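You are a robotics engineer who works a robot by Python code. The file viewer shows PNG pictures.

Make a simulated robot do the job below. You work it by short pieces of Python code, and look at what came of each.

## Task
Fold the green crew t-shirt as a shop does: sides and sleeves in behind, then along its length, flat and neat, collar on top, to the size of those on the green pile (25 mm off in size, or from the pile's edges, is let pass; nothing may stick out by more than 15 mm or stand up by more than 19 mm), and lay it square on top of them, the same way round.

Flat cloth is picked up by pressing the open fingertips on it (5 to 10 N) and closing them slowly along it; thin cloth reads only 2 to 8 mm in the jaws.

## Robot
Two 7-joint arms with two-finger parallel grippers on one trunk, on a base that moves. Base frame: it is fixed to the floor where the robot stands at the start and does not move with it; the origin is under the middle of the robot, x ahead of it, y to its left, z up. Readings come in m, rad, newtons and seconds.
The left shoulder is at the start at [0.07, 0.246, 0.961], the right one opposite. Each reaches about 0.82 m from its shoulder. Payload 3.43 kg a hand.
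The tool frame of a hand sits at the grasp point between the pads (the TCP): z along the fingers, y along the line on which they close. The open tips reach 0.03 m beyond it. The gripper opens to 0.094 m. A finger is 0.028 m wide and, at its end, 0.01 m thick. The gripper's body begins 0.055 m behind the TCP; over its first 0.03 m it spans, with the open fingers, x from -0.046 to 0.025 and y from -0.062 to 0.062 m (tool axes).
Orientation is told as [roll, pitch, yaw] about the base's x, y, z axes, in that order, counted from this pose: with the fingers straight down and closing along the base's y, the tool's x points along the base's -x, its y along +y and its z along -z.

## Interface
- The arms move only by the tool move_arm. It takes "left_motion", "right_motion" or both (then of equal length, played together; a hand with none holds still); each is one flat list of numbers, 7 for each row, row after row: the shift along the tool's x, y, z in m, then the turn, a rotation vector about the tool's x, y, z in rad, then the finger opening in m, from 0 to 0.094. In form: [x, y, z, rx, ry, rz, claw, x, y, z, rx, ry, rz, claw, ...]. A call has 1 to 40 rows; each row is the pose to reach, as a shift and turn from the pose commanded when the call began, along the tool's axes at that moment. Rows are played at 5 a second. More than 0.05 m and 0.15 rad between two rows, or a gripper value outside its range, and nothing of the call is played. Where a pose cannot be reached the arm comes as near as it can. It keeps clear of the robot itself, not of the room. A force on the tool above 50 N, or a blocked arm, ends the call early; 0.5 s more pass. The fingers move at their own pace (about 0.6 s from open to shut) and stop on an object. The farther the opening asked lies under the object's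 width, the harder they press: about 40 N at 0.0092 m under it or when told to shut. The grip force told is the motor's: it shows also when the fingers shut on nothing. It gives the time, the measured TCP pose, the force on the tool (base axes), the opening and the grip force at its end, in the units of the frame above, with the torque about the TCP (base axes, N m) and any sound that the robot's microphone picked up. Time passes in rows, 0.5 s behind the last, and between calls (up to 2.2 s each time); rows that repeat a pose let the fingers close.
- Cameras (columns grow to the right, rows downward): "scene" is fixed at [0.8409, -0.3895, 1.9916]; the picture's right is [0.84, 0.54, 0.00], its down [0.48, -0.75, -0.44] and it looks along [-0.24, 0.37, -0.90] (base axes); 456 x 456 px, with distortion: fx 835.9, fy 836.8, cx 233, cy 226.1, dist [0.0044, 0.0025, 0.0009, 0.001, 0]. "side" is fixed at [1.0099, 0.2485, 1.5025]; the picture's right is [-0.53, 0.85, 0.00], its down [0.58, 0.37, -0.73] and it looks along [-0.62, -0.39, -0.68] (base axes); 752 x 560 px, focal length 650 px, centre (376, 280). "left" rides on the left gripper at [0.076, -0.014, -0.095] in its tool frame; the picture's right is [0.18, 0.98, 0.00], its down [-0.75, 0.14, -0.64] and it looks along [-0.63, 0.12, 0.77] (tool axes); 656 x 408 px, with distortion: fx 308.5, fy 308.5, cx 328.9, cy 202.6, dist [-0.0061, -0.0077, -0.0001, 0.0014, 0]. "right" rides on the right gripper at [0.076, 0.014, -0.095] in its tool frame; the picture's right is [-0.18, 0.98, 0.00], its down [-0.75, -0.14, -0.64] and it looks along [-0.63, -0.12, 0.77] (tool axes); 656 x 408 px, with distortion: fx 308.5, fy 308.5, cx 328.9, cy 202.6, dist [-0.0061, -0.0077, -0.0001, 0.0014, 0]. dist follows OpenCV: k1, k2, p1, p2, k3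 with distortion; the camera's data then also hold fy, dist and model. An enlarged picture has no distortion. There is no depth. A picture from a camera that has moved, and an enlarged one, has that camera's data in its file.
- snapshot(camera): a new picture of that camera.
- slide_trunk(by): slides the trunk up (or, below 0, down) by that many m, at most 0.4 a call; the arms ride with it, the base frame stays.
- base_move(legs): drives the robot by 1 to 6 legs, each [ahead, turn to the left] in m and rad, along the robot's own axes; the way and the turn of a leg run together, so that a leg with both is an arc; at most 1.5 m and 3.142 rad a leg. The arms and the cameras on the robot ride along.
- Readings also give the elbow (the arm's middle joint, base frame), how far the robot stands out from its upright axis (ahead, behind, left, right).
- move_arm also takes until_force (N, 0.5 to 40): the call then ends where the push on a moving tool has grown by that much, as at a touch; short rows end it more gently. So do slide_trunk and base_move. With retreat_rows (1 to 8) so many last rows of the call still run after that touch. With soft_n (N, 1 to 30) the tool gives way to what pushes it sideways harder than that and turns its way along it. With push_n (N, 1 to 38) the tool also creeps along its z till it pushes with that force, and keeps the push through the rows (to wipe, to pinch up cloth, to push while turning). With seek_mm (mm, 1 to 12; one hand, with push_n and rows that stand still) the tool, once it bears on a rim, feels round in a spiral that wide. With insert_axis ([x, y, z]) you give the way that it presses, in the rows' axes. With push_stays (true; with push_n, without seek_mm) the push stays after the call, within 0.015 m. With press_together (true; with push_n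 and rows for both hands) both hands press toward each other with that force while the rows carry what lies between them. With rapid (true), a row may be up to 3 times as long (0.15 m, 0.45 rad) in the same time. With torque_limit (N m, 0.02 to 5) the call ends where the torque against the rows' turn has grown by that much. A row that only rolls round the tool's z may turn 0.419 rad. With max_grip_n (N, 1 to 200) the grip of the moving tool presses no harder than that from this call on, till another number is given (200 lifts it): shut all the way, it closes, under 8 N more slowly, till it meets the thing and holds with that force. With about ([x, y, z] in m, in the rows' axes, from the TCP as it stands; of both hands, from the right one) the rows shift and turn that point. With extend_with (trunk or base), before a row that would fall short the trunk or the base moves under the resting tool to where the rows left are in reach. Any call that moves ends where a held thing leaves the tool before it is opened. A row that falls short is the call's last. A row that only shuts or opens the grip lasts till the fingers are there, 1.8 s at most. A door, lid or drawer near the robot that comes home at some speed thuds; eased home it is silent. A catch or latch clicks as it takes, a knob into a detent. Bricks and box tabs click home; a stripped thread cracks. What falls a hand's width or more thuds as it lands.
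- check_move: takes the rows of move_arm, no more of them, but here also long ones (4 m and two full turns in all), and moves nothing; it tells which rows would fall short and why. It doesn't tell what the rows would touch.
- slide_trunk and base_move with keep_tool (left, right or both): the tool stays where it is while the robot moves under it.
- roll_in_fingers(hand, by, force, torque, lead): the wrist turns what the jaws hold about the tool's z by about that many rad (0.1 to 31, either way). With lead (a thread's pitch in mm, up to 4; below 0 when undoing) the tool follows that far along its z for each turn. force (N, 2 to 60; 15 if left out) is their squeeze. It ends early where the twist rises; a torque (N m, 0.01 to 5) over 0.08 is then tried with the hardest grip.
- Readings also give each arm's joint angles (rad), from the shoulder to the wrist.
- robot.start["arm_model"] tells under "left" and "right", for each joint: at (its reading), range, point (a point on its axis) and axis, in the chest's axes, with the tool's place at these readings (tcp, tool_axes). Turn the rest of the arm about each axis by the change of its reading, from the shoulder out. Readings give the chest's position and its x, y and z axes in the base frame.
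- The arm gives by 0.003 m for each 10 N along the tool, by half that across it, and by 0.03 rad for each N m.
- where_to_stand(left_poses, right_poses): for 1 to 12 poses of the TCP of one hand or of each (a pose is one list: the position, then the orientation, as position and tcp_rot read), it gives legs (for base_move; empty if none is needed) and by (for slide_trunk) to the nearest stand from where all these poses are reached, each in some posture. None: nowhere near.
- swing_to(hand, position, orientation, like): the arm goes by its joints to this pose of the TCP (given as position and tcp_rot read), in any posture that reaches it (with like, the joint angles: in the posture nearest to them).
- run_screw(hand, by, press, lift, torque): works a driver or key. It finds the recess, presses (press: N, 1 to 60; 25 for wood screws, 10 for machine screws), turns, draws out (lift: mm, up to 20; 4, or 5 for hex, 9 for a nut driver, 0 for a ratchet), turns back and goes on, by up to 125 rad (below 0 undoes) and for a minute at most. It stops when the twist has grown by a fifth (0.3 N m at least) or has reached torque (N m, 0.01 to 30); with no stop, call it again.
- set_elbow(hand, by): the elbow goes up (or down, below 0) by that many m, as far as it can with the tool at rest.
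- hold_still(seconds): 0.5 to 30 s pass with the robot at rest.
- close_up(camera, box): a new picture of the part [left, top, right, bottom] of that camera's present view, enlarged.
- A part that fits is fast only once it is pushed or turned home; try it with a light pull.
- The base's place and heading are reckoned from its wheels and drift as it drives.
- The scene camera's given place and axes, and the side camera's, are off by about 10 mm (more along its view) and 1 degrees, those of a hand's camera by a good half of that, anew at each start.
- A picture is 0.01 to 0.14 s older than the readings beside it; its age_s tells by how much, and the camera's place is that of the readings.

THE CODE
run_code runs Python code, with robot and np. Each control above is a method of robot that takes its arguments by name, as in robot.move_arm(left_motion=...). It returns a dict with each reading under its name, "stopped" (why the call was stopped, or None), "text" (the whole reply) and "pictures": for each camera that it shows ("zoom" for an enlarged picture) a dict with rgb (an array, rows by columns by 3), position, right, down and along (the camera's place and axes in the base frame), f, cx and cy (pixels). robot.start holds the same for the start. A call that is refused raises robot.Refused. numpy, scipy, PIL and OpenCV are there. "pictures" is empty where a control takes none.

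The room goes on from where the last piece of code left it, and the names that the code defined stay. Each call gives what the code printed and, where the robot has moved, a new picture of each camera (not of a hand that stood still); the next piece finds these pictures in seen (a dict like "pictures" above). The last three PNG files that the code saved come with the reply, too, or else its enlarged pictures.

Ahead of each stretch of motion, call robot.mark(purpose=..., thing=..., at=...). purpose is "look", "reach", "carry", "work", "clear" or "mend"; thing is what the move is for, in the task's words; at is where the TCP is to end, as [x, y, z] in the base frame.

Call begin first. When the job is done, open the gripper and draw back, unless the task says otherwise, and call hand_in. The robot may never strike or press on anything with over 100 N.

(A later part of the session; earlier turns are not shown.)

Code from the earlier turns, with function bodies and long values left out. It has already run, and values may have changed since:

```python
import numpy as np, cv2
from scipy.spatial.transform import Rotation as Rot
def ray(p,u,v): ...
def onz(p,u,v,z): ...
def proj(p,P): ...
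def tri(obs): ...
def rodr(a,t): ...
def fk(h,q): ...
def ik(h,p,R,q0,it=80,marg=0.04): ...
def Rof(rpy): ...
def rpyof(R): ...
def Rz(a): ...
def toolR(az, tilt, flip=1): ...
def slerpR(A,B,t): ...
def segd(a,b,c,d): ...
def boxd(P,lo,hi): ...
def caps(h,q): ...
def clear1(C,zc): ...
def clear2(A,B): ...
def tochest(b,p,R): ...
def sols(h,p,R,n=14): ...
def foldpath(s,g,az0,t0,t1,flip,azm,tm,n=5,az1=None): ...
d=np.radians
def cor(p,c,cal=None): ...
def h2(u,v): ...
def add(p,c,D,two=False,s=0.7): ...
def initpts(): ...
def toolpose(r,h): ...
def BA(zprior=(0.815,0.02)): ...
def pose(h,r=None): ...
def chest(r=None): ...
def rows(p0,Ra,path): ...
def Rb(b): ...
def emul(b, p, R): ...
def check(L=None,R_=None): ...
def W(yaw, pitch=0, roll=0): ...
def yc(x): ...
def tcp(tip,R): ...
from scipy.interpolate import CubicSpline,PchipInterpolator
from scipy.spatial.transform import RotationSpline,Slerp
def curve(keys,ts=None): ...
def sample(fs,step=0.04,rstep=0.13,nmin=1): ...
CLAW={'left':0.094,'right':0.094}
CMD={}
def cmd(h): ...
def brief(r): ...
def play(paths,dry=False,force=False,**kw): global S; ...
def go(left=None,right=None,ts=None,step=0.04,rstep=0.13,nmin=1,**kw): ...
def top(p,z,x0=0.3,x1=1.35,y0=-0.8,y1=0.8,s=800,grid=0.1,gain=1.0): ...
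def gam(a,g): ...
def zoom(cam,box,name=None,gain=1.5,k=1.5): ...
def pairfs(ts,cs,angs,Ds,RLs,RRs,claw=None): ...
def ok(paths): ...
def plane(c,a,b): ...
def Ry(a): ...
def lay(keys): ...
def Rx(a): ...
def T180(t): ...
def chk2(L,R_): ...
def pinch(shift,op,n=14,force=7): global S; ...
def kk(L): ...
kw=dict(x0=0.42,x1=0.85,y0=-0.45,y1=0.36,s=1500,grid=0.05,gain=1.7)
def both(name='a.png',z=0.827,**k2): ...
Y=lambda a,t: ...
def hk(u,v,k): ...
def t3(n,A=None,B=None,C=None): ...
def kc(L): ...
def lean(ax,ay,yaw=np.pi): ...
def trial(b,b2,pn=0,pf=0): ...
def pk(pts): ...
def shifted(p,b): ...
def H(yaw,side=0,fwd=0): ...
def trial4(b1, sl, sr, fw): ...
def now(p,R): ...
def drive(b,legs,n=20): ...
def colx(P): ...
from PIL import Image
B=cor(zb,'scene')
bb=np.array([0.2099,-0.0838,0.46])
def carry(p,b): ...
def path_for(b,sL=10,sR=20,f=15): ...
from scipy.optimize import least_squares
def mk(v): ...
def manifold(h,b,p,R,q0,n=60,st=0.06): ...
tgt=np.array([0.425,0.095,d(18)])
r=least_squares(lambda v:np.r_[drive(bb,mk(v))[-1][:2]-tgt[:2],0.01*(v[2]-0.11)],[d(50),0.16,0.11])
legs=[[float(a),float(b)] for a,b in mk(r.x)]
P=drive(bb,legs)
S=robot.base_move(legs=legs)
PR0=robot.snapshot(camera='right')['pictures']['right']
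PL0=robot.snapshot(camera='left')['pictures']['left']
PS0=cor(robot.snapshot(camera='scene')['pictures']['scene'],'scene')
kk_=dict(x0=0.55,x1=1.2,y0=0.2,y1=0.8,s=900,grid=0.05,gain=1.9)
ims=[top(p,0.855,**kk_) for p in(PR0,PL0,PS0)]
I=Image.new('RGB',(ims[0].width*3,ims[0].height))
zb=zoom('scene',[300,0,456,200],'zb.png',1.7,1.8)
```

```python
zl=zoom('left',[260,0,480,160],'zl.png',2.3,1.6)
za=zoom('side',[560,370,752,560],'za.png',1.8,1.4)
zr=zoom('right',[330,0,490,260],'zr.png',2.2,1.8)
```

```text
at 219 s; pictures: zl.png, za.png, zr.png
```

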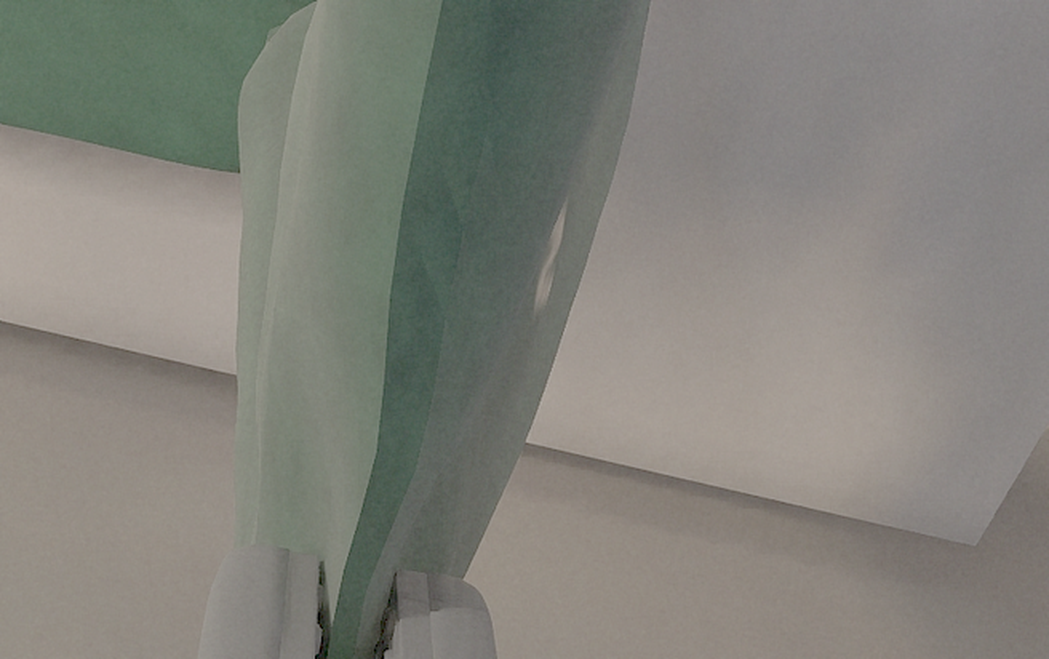

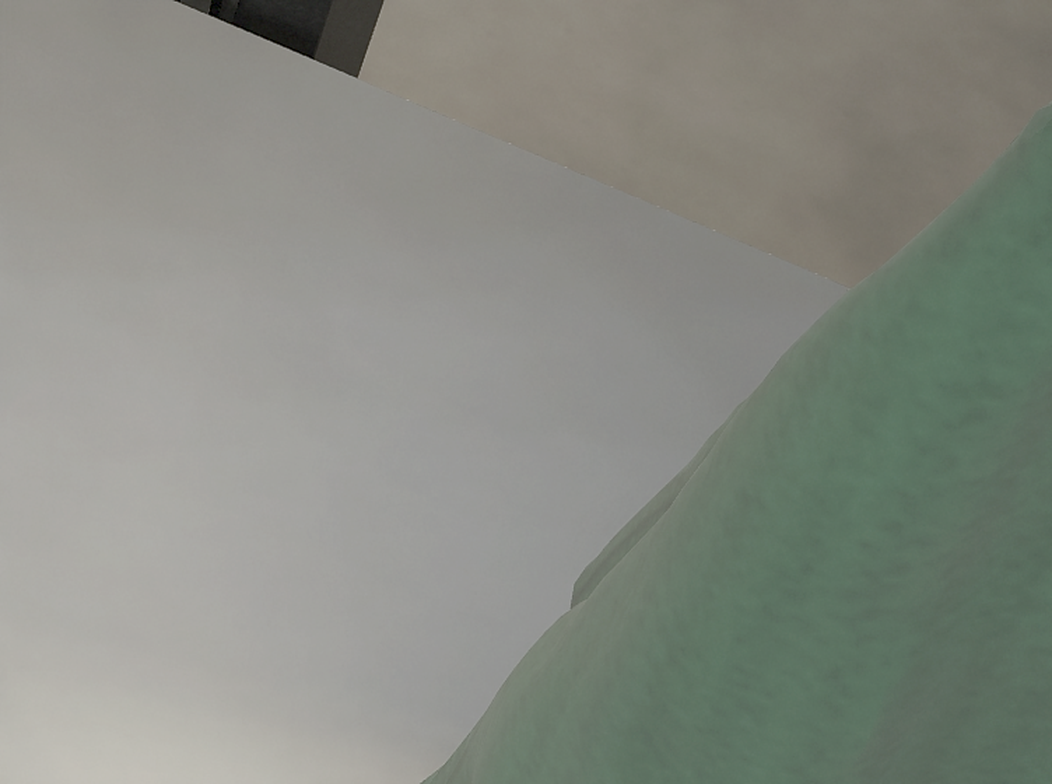

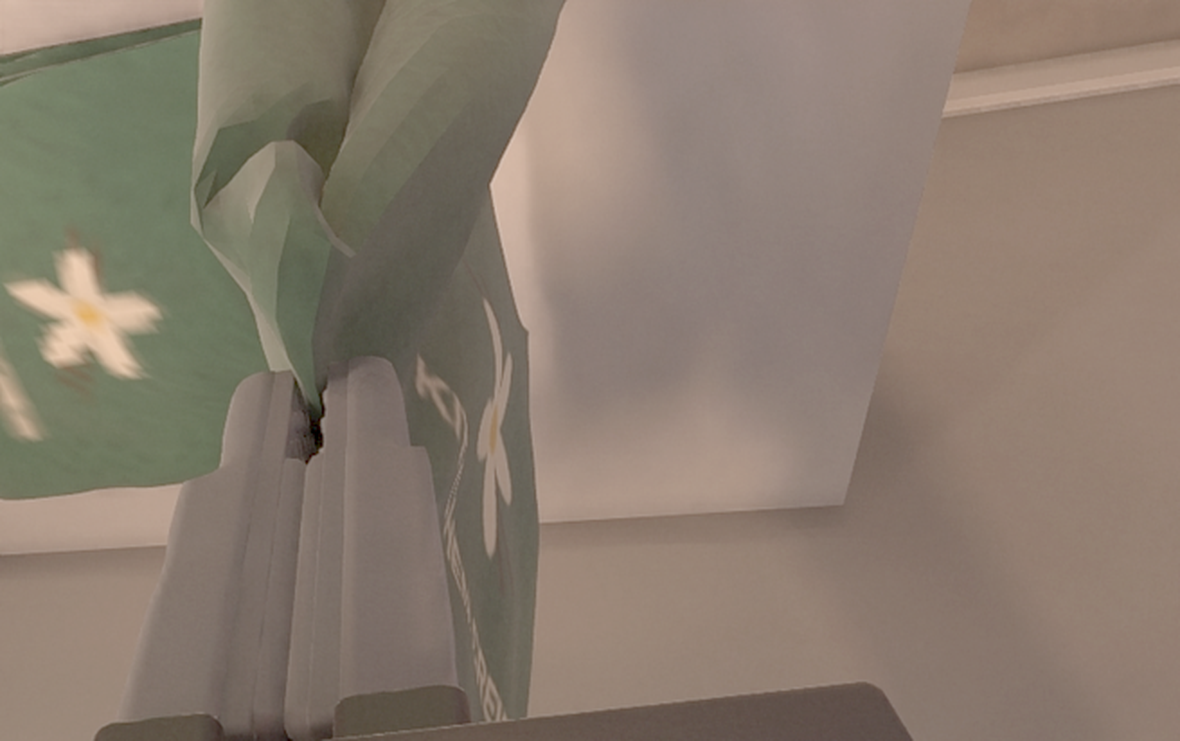

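```python
A=cor(za,'side');B=cor(zb,'scene')
print('R shoulder',tri([(A,571/1.4,600/1.4),(B,300/1.8,572/1.8)]),tri([(A,571/1.4,600/1.4),(B,283/1.8,540/1.8)]))
for z in(0.88,0.90,0.92):
    print(z,'neck L',np.round(onz(zr,527/1.8,330/1.8,z),3),'hem L',[np.round(onz(zl,u/1.6,v/1.6,z),3).tolist() for u,v in[(243,80),(270,30),(315,0)]])
    print('   hem R',[np.round(onz(B,u/1.8,v/1.8,z),3).tolist() for u,v in[(440,677),(565,674),(652,580),(665,492),(712,310),(795,157)]])
for z in (1.0,1.03,1.06): print('flower',np.round(onz(zr,492/1.8,432/1.8,z),3))
print('pile flower',np.round(onz(zr,88/1.8,315/1.8,0.855),3))
```

```text
R shoulder (array([0.61487838, 0.28822811, 0.89509586]), [0.0014, 0.0014]) (array([0.60782624, 0.29211237, 0.89464118]), [0.0081, 0.0081])
0.88 neck L [0.646 0.516 0.88 ] hem L [[0.748, 0.591, 0.88], [0.741, 0.575, 0.88], [0.729, 0.565, 0.88]]
   hem R [[0.678, 0.285, 0.88], [0.718, 0.311, 0.88], [0.727, 0.366, 0.88], [0.714, 0.405, 0.88], [0.692, 0.493, 0.88], [0.688, 0.581, 0.88]]
0.9 neck L [0.645 0.505 0.9  ] hem L [[0.744, 0.586, 0.9], [0.738, 0.571, 0.9], [0.726, 0.56, 0.9]]
   hem R [[0.681, 0.273, 0.9], [0.72, 0.298, 0.9], [0.729, 0.352, 0.9], [0.716, 0.391, 0.9], [0.695, 0.478, 0.9], [0.691, 0.564, 0.9]]
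0.92 neck L [0.645 0.493 0.92 ] hem L [[0.741, 0.58, 0.92], [0.734, 0.566, 0.92], [0.723, 0.556, 0.92]]
   hem R [[0.684, 0.261, 0.92], [0.722, 0.286, 0.92], [0.731, 0.339, 0.92], [0.719, 0.377, 0.92], [0.698, 0.462, 0.92], [0.694, 0.546, 0.92]]
flower [0.662 0.497 1.   ]
flower [0.659 0.475 1.03 ]
flower [0.657 0.453 1.06 ]
pile flower [0.913 0.487 0.855]
at 219 s; pictures: none, as the robot has not moved
```

```python
import os,glob
print(sorted([(round(os.path.getmtime(f)%1e6),f) for f in glob.glob('*.png')])[-30:])
print(kw)
```

```text
[(947544, 'left0.png'), (947544, 'right0.png'), (947544, 'scene0.png'), (947590, 't_left.png'), (947590, 't_scene.png'), (947591, 't_right.png'), (947638, 'z1.png'), (947638, 'z2.png'), (947639, 'z3.png'), (958217, 'b.png'), (958217, 'c.png'), (970853, 'side_now.png'), (970862, 'scene_now.png'), (970863, 'right_now.png'), (970889, 'l.png'), (971345, 'a.png'), (971354, 'zb.png'), (971364, 'zc.png'), (971392, 'za.png'), (971392, 'zl.png'), (971393, 'zr.png')]
{'x0': 0.42, 'x1': 0.85, 'y0': -0.45, 'y1': 0.36, 's': 1500, 'grid': 0.05, 'gain': 1.7}
at 219 s; pictures: none, as the robot has not moved
```

View b.png

```text
The path b.png is not an absolute path, it should start with `/`. Maybe you meant /b.png?
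```

```python
print(os.getcwd())
for n in 'XN XF GN GF RG YL YR YC HW ZT D4'.split(): print(n,np.round(globals().get(n,np.nan),3))
Image.open('b.png').save('old_b.png');Image.open('c.png').save('old_c.png');Image.open('scene0.png').save('old_s.png')
```

```text
/workdir/runs/start0
XN 0.505
XF 0.713
GN 0.508
GF 0.724
RG [[ 1.    -0.     0.   ]
 [-0.    -0.995  0.105]
 [-0.    -0.105 -0.995]]
YL 0.252
YR -0.368
YC -0.072
HW 0.145
ZT 0.821
D4 0.216
at 219 s; pictures: old_b.png, old_c.png, old_s.png
```

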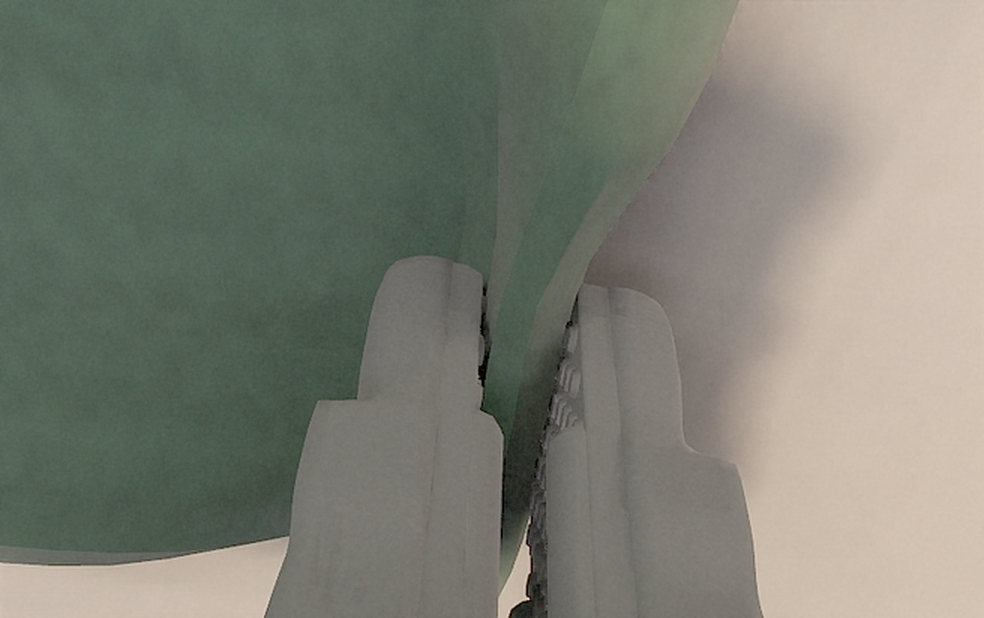

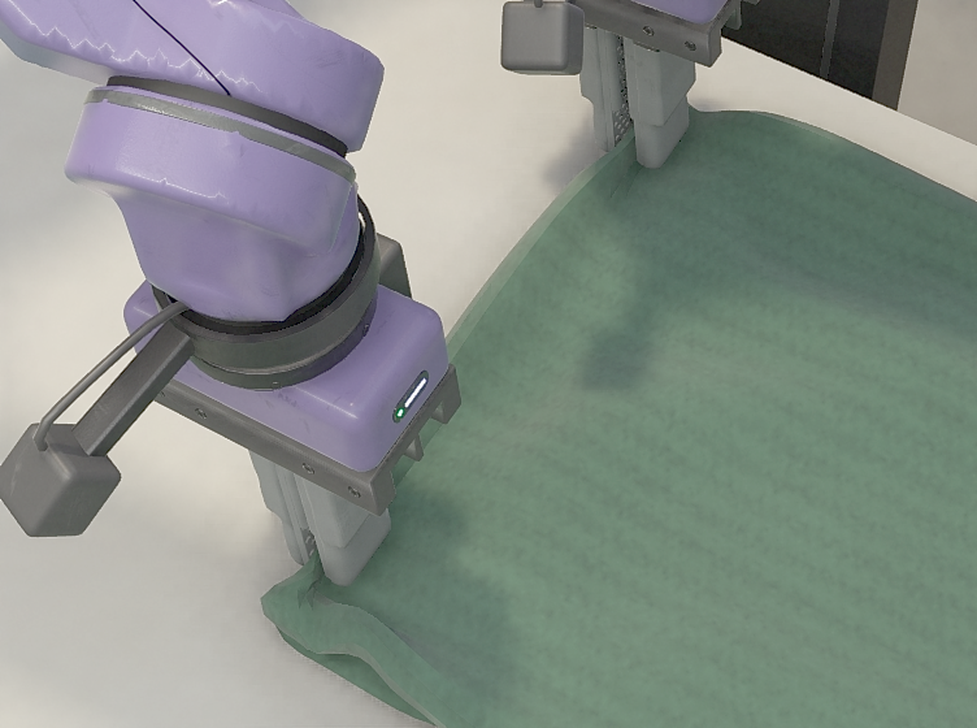

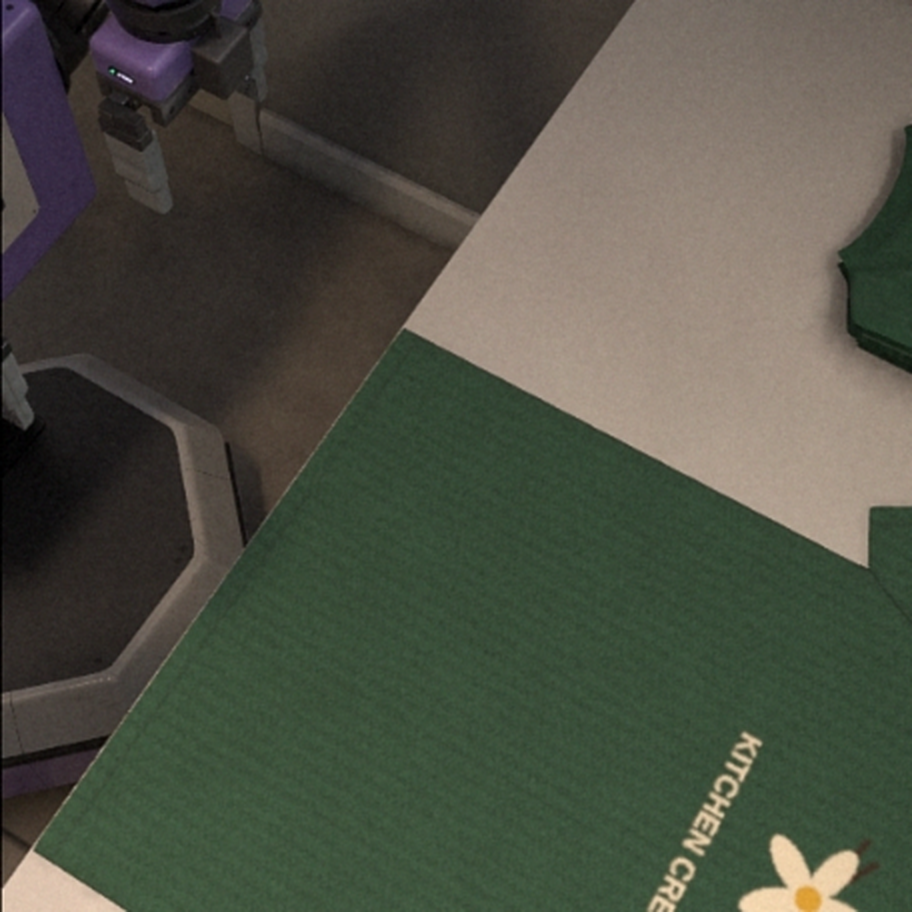

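```python
b2=(0.2085,-0.083,0.46,1.2155)
def layback(b,ax_end=30):
    # centre of the tips, yaw, side lean (fingers to +y), for left and right
    keys=[((0.47,0.31,1.212),115,(-3,0),(3,0)),((0.56,0.29,1.195),150,(0,0),(18,5)),((0.61,0.25,1.14),175,(8,0),(25,8)),((0.616,0.13,1.0),180,(15,0),(22,5)),((0.616,0.0,0.875),180,(25,0),(25,0)),((0.616,-0.03,0.835),180,(ax_end,0),(ax_end,0))]
    L=[];R_=[]
    for c,yaw,l,r in keys:
        u=np.array([np.cos(d(yaw)),np.sin(d(yaw)),0])*0.107
        L.append((b,np.array(c)+u,H(yaw,*l)));R_.append((b,np.array(c)-u,H(yaw,*r)))
    return L,R_
L,R_=layback(b2)
print(chk2(L,R_))
L,R_=layback((0.2085,-0.05,0.46,1.2155))
print(chk2(L,R_))
print(S["left joints allow a turn about the tool's z of"],S["right joints allow a turn about the tool's z of"])
```

```text
every row is in reach
left hand would fall short: row 6 (row 6: the arm would meet the robot's body; short by 0.013 m and 0.017 rad; no clear posture reaches the last pose from here; it does with the tool turned by [-0.035, -0.227, -0.122] rad about the base axes; with extend_with the robot looks for a place from which the rows are in reach)
Traceback (most recent call last):
  File "code84", line 14, in <module>
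    print(S["left joints allow a turn about the tool's z of"],S["right joints allow a turn about the tool's z of"])
          ~^^^^^^^^^^^^^^^^^^^^^^^^^^^^^^^^^^^^^^^^^^^^^^^^^^
KeyError: "left joints allow a turn about the tool's z of"
at 219 s; pictures: scene, side
```

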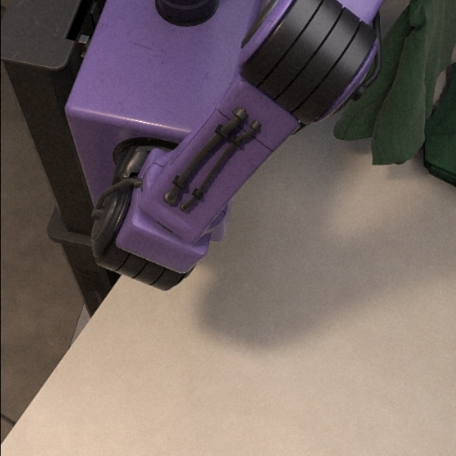

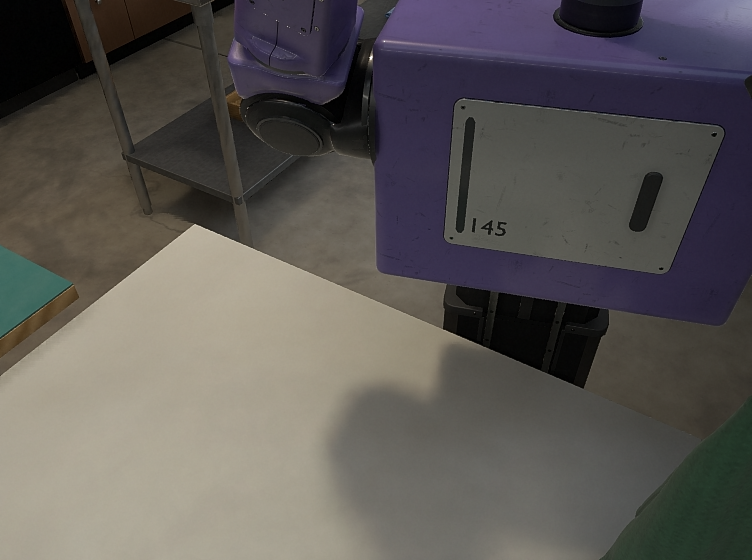

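```python
S=robot.hold_still(seconds=2.0);brief(S)
zb=zoom('scene',[300,0,456,200],'zb.png',1.8,2.0)
zl=zoom('left',[260,0,480,160],'zl.png',2.3,1.3)
za=zoom('side',[560,370,752,560],'za.png',1.8,1.0)
```

```text
t 220.8 stopped None
left [0.6604, 0.5555, 1.2422] [-7.9 -5.  90.4] F [0.4, -1.4, -0.9] open 0.0067 10.4 elb [0.364, 0.635, 1.256] q [2.374, 1.466, 1.433, 2.11, 0.777, 2.634, -2.29]
right [0.6623, 0.3424, 1.2419] [-7.8 -4.7 90.1] F [0.3, 0.2, -1.7] open 0.0038 39.7 elb [0.668, -0.006, 1.464] q [2.679, -0.155, 1.323, 1.503, -0.101, -1.581, 0.635]
base [0.4213, 0.0969, 0.319] chest [0.4219, 0.0957, 1.2157] []
at 221 s; pictures: scene, side, zb.png, zl.png, za.png
```

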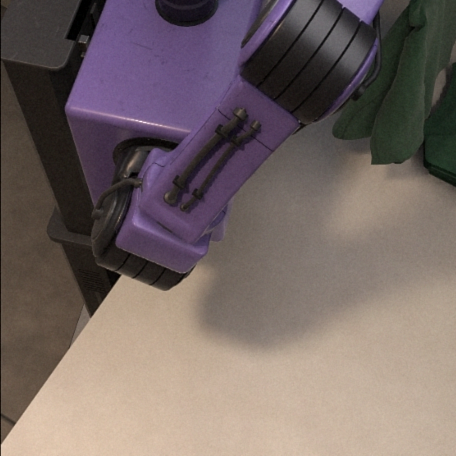

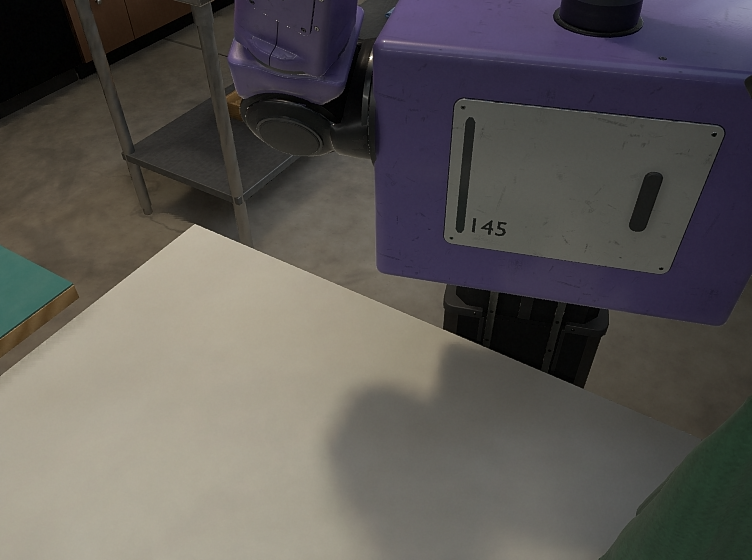

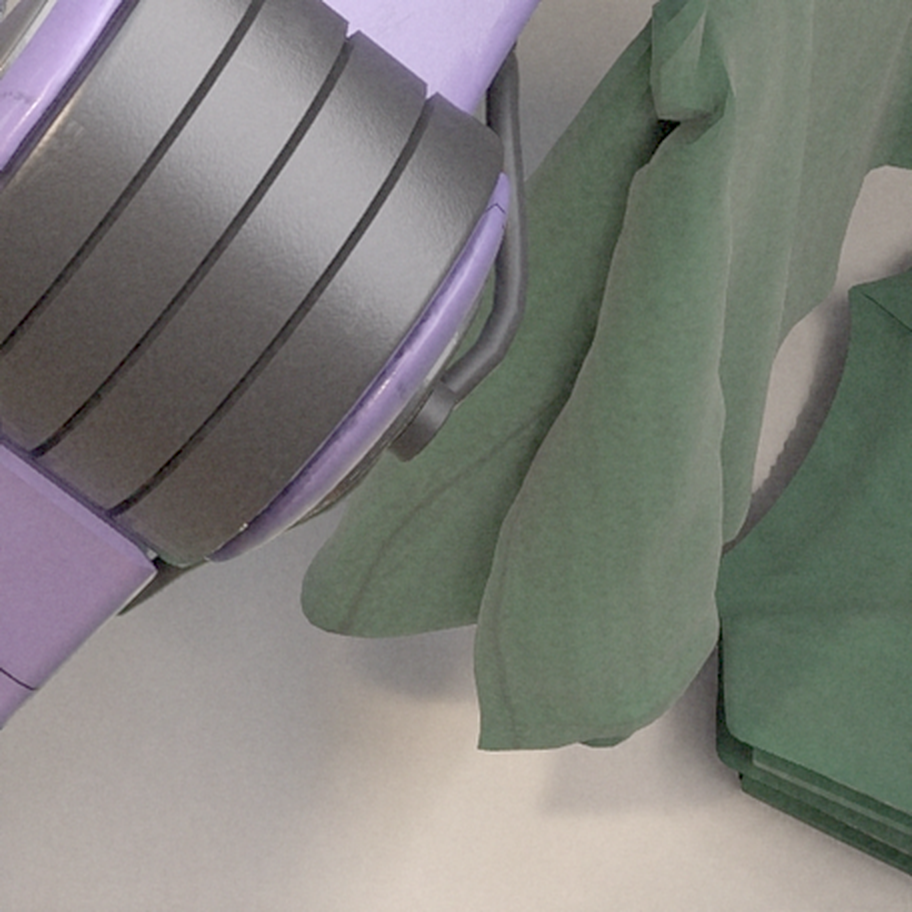

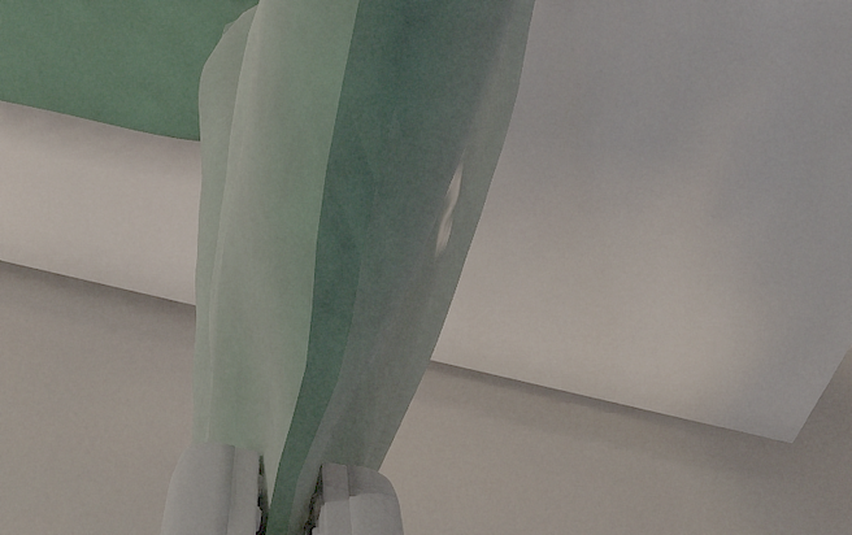

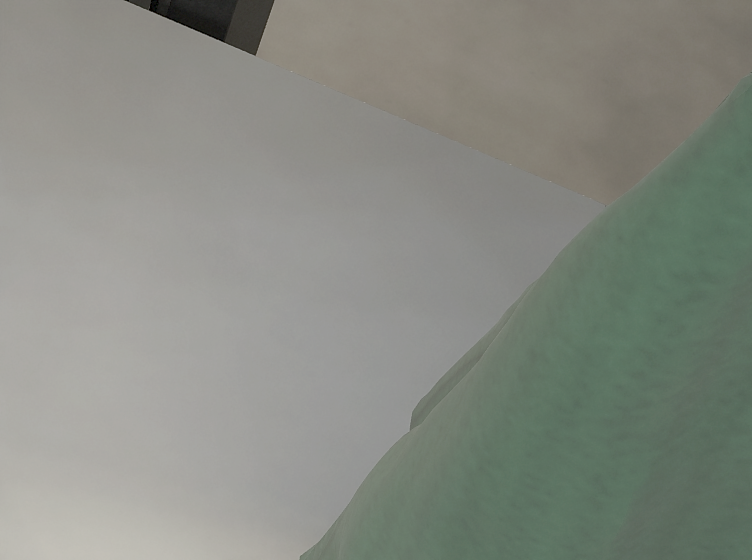

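```python
b=np.array(S['robot x, y, heading']);print(b)
def mk2(v): return [[-0.11,v[0]-b[2]],[v[1],0],[v[2],0.46-v[0]]]
r=least_squares(lambda v:np.r_[drive(b,mk2(v))[-1][:2]-[0.2085,-0.083],0.01*(v[2]+0.04)],[d(46),-0.14,-0.03])
legs=[[float(a),float(c)] for a,c in mk2(r.x)];P=drive(b,legs);print(np.round(legs,3),P[-1],colx(P))
robot.mark(purpose='mend',thing='green t-shirt: back to the table, its right side flap has swung open',at=[0.396,0.30,1.242])
S=robot.base_move(legs=legs);CMD.clear();brief(S)
```

```text
[0.4213 0.0969 0.319 ]
[[-0.11   0.507]
 [-0.132  0.   ]
 [-0.04  -0.366]] [ 0.2085 -0.083   0.46  ] 0.40448188475464025
t 225.1 stopped None
left [0.3786, 0.406, 1.2426] [-7.9 -5.1 98.9] F [-0.1, -0.5, -0.3] open 0.0067 10.1 elb [0.074, 0.443, 1.256] q [2.374, 1.464, 1.431, 2.11, 0.778, 2.63, -2.286]
right [0.4112, 0.1957, 1.2418] [-7.9 -4.6 98.6] F [-0.1, -0.5, -0.8] open 0.0038 40.1 elb [0.468, -0.147, 1.465] q [2.681, -0.155, 1.321, 1.504, -0.099, -1.58, 0.634]
base [0.2098, -0.0845, 0.466] chest [0.2096, -0.0834, 1.2157] []
at 225 s; pictures: scene, right, left, side
```

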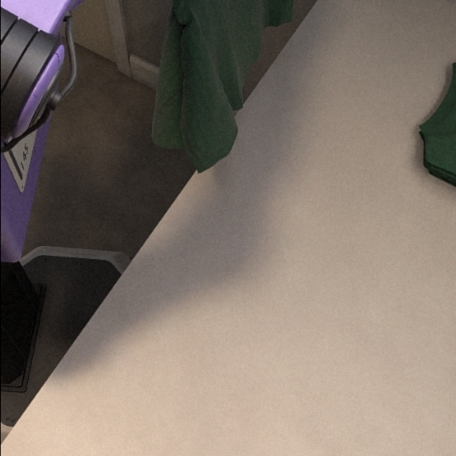

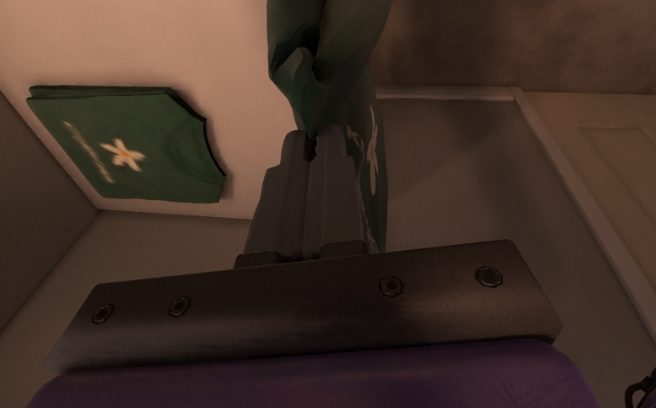

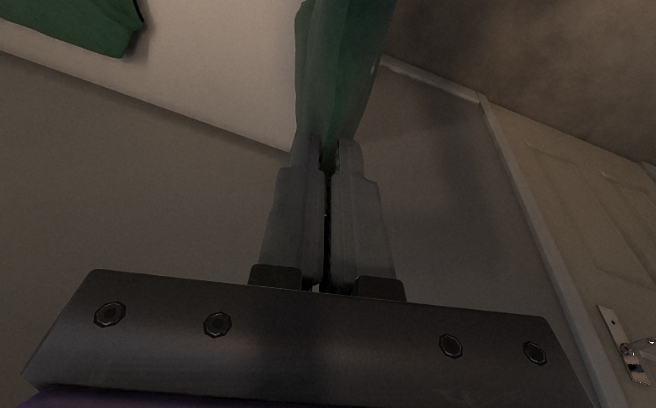

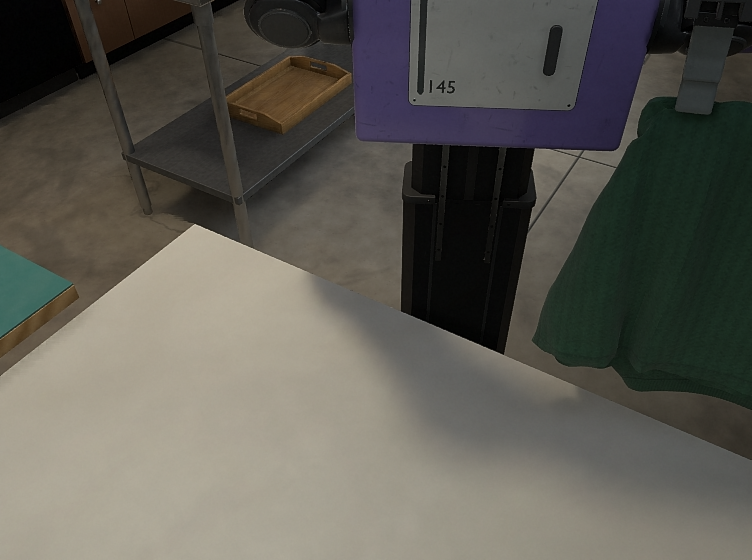

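```python
def tipof(h):
    p,R=cmd(h);return p+0.03*R[:,2],R
def pairtips(keys,ts=None):
    # keys: (centre of the tips, line angle in deg, distance, R left, R right, claw); starts from the present pose
    (tl,Rl),(tr,Rr)=tipof('left'),tipof('right');v=tl-tr
    a0=np.degrees(np.arctan2(v[1],v[0]));a0+=360*np.round((keys[0][1]-a0)/360)
    K=[((tl+tr)/2,a0,np.hypot(*v[:2]),Rl,Rr,CLAW['left'])]+list(keys)
    ts=np.linspace(0,1,len(K)) if ts is None else np.array(ts,float)
    fc=PchipInterpolator(ts,np.array([k[0] for k in K]));fa=PchipInterpolator(ts,d(np.array([k[1] for k in K])));fd=PchipInterpolator(ts,[k[2] for k in K]);fw=PchipInterpolator(ts,[k[5] for k in K])
    dz=v[2]
    def mk(i,s):
        sl=Slerp(ts,Rot.from_matrix([k[i] for k in K]))
        def f(t):
            R=sl(float(np.clip(t,0,1))).as_matrix();tip=fc(t)+s*0.5*np.array([fd(t)*np.cos(fa(t)),fd(t)*np.sin(fa(t)),dz*(1-t)])
            return tcp(tip,R),R,float(np.clip(fw(t),0,0.094))
        return f
    return {'left':mk(3,1),'right':mk(4,-1)}
D=0.214
K=[((0.47,0.31,1.212),115,D,H(115,-3,4),H(115,3,4),0),
   ((0.56,0.31,1.20),150,D,H(150,0,0),H(150,20,5),0),
   ((0.612,0.28,1.16),177,D,H(177,8,0),H(177,28,10),0),
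   ((0.616,0.14,1.01),180,D,H(180,15,0),H(180,24,5),0),
   ((0.616,-0.005,0.875),180,D,H(180,22,-6),H(180,26,0),0),
   ((0.616,-0.04,0.836),180,D,H(180,26,-10),H(180,30,0),0)]
pp=sample(pairtips(K,[0,.12,.28,.42,.66,.9,1]),0.032,0.12)
print(len(pp['left']),ok(pp))
```

```text
29 (True, 'every row is in reach')
at 227 s; pictures: scene, side
```

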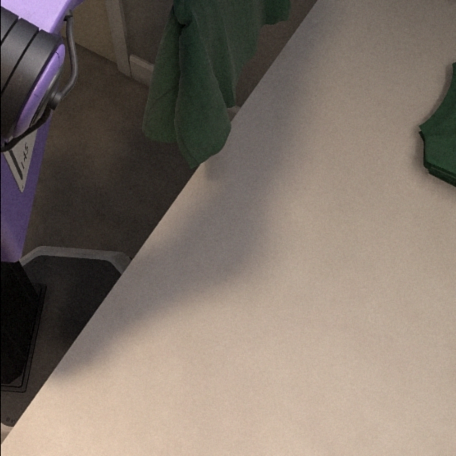

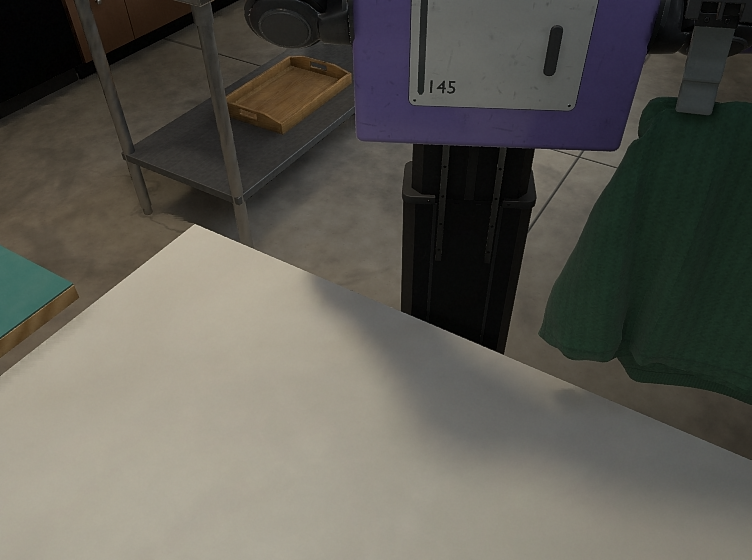

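```python
robot.mark(purpose='mend',thing='green t-shirt: lay it face down on the table',at=[0.616,-0.053,0.862])
play(pp)
both('a.png',0.83,x0=0.40,x1=0.90,y0=-0.2,y1=0.42,s=1500)
```

```text
29 rows
t 233.8 stopped None
left [0.5147, -0.053, 0.8636] [ -26.5   -8.9 -175.6] F [0.3, -0.1, 2.8] open 0.0067 10.3 elb [0.434, 0.17, 1.114] q [1.204, -0.332, 1.288, 1.351, 0.459, 2.318, 0.489]
right [0.7224, -0.0544, 0.8616] [-29.9  -0.2 179.9] F [-3.2, 1.6, -1.0] open 0.0038 40.1 elb [0.628, -0.426, 1.191] q [1.489, 1.114, 1.103, 1.92, -1.424, -0.672, -1.777]
base [0.2098, -0.0845, 0.466] chest [0.2096, -0.0827, 1.2163] []
at 234 s; pictures: scene, right, left, side, a.png
```

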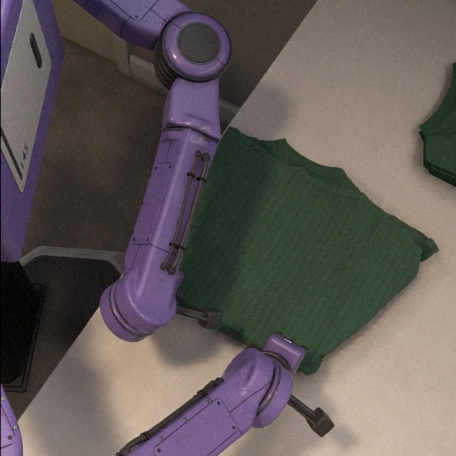

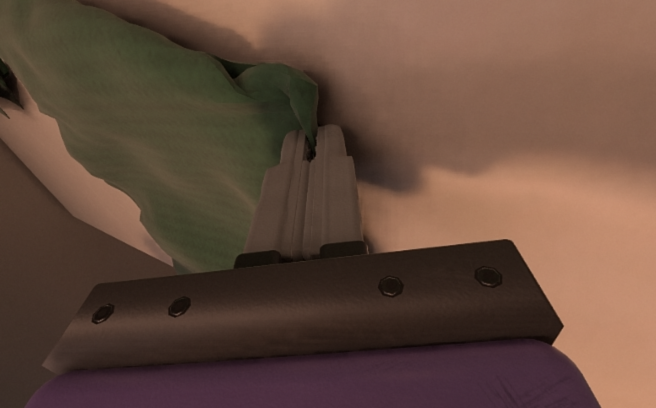

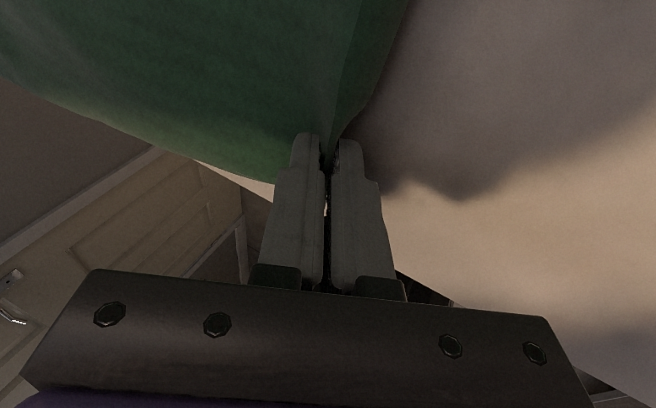

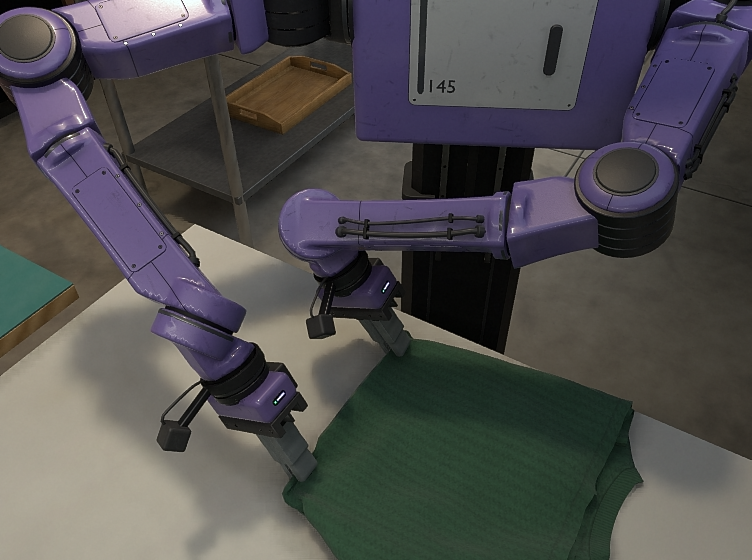

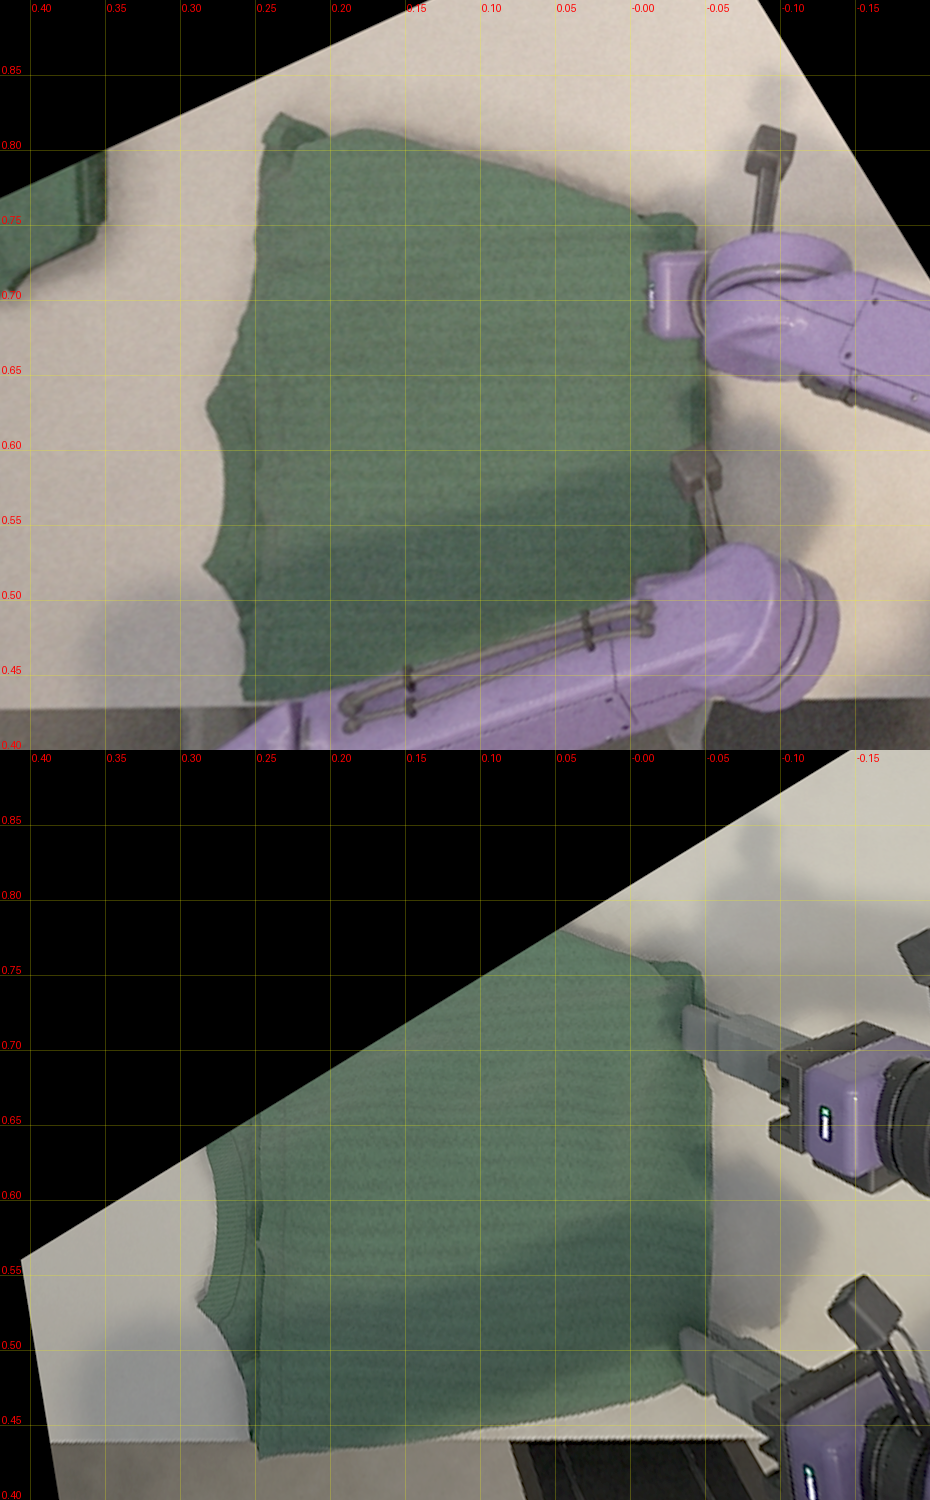

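```python
za=zoom('side',[550,380,730,560],'za.png',1.9,1.7)
zb=zoom('scene',[340,180,456,310],'zb.png',1.9,2.0)
zc=zoom('scene',[205,105,365,215],'zc.png',1.9,2.0)
```

```text
at 234 s; pictures: za.png, zb.png, zc.png
```

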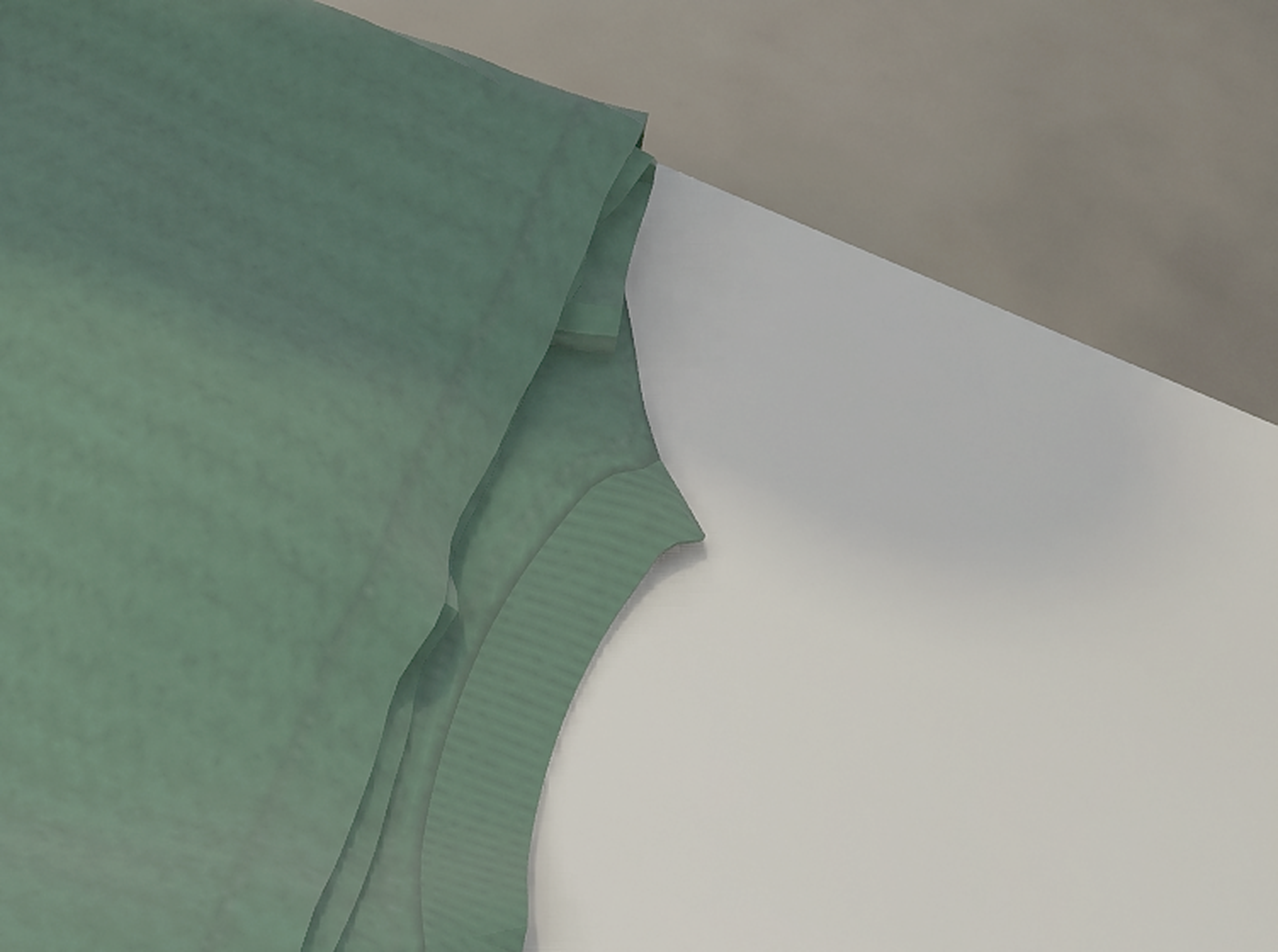

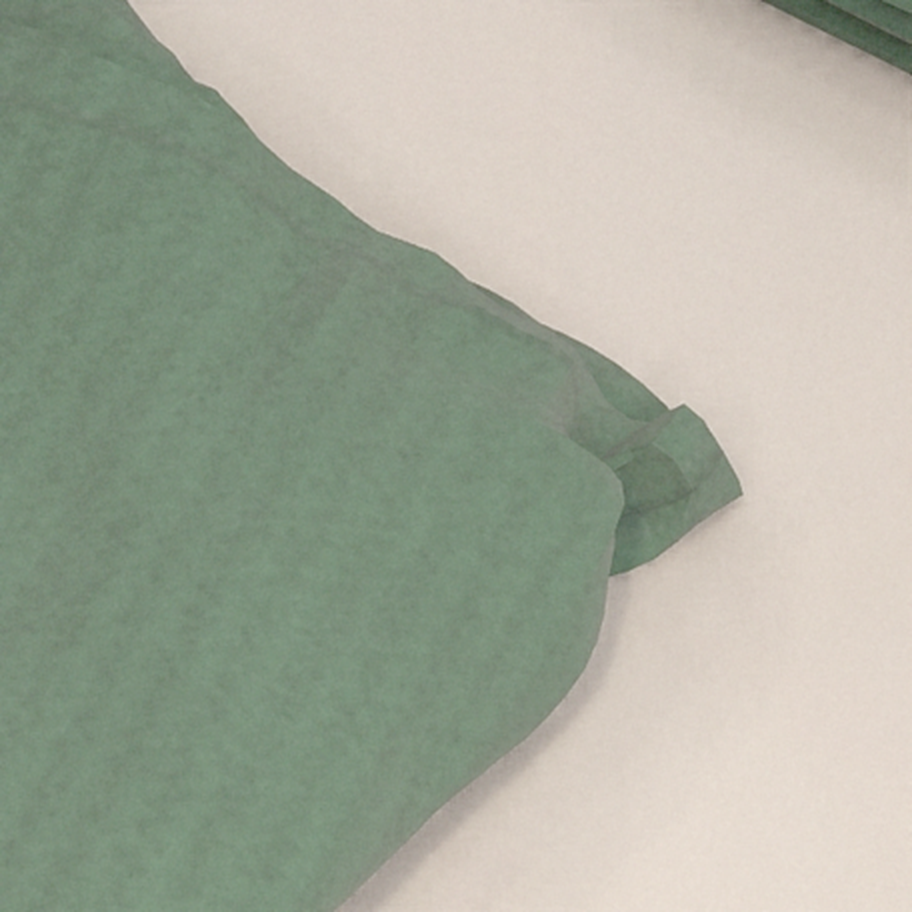

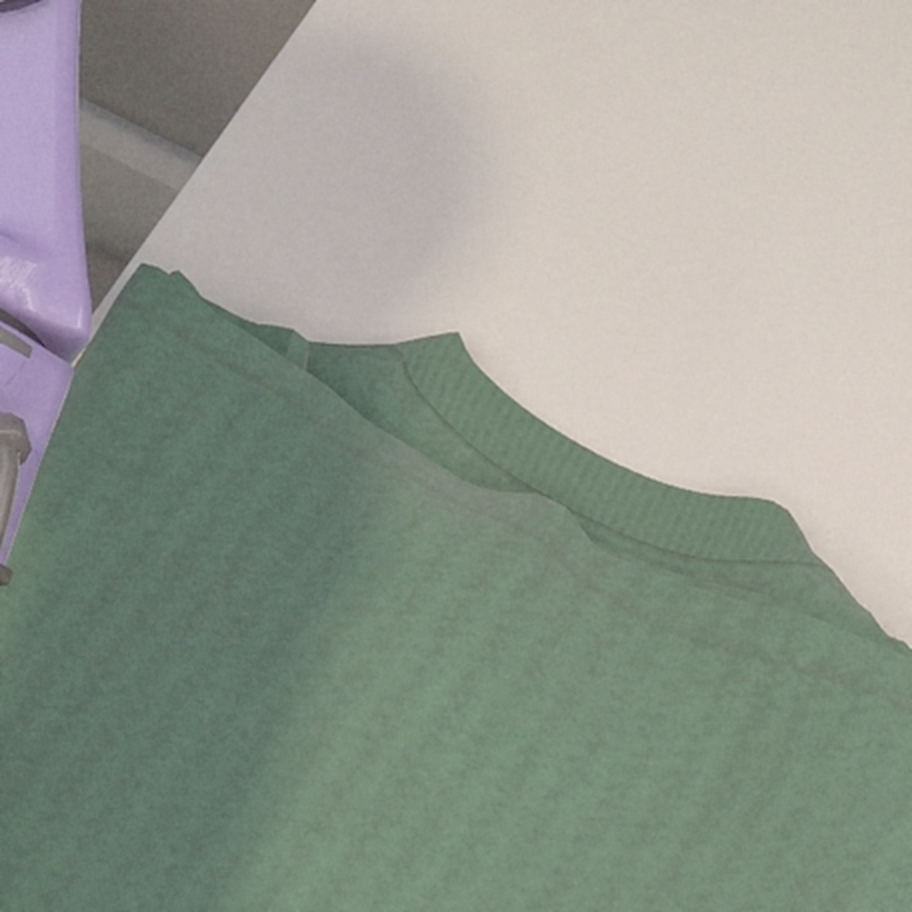

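```python
A=cor(za,'side');B=cor(zb,'scene');C=cor(zc,'scene')
for n,a,c in [('hem corner',(647,113),(140,265)),('shoulder fold',(655,160),(178,272)),('shoulder point',(617,335),(295,332)),('neck seam',(660,460),(398,347)),('neck tip',(705,538),(458,333)),('hem kink',(445,603),(565,507)),('hem kink2',(452,548),(538,494)),('hem at x',(553,342),(305,370))]:
    P,e=tri([(A,*hk(*a,1.7)),(C,*hk(*c,2))]);print(n,P.round(4),e)
zr=zoom('right',[0,0,330,280],'zr.png',2.2,1.8)
p=robot.snapshot(camera='left')['pictures']['left']
```

```text
hem corner [0.4387 0.2481 0.8445] [0.0007, 0.0007]
shoulder fold [0.4483 0.2534 0.8416] [0.0007, 0.0007]
shoulder point [0.4841 0.2608 0.8256] [0.0026, 0.0026]
neck seam [0.509  0.2767 0.8207] [0.0004, 0.0004]
neck tip [0.5214 0.2905 0.8193] [0.0008, 0.0008]
hem kink [0.5795 0.2467 0.8387] [0.0012, 0.0012]
hem kink2 [0.5719 0.2434 0.8452] [0.002, 0.002]
hem at x [0.4944 0.2495 0.8279] [0.0032, 0.0032]
at 234 s; pictures: zr.png
```

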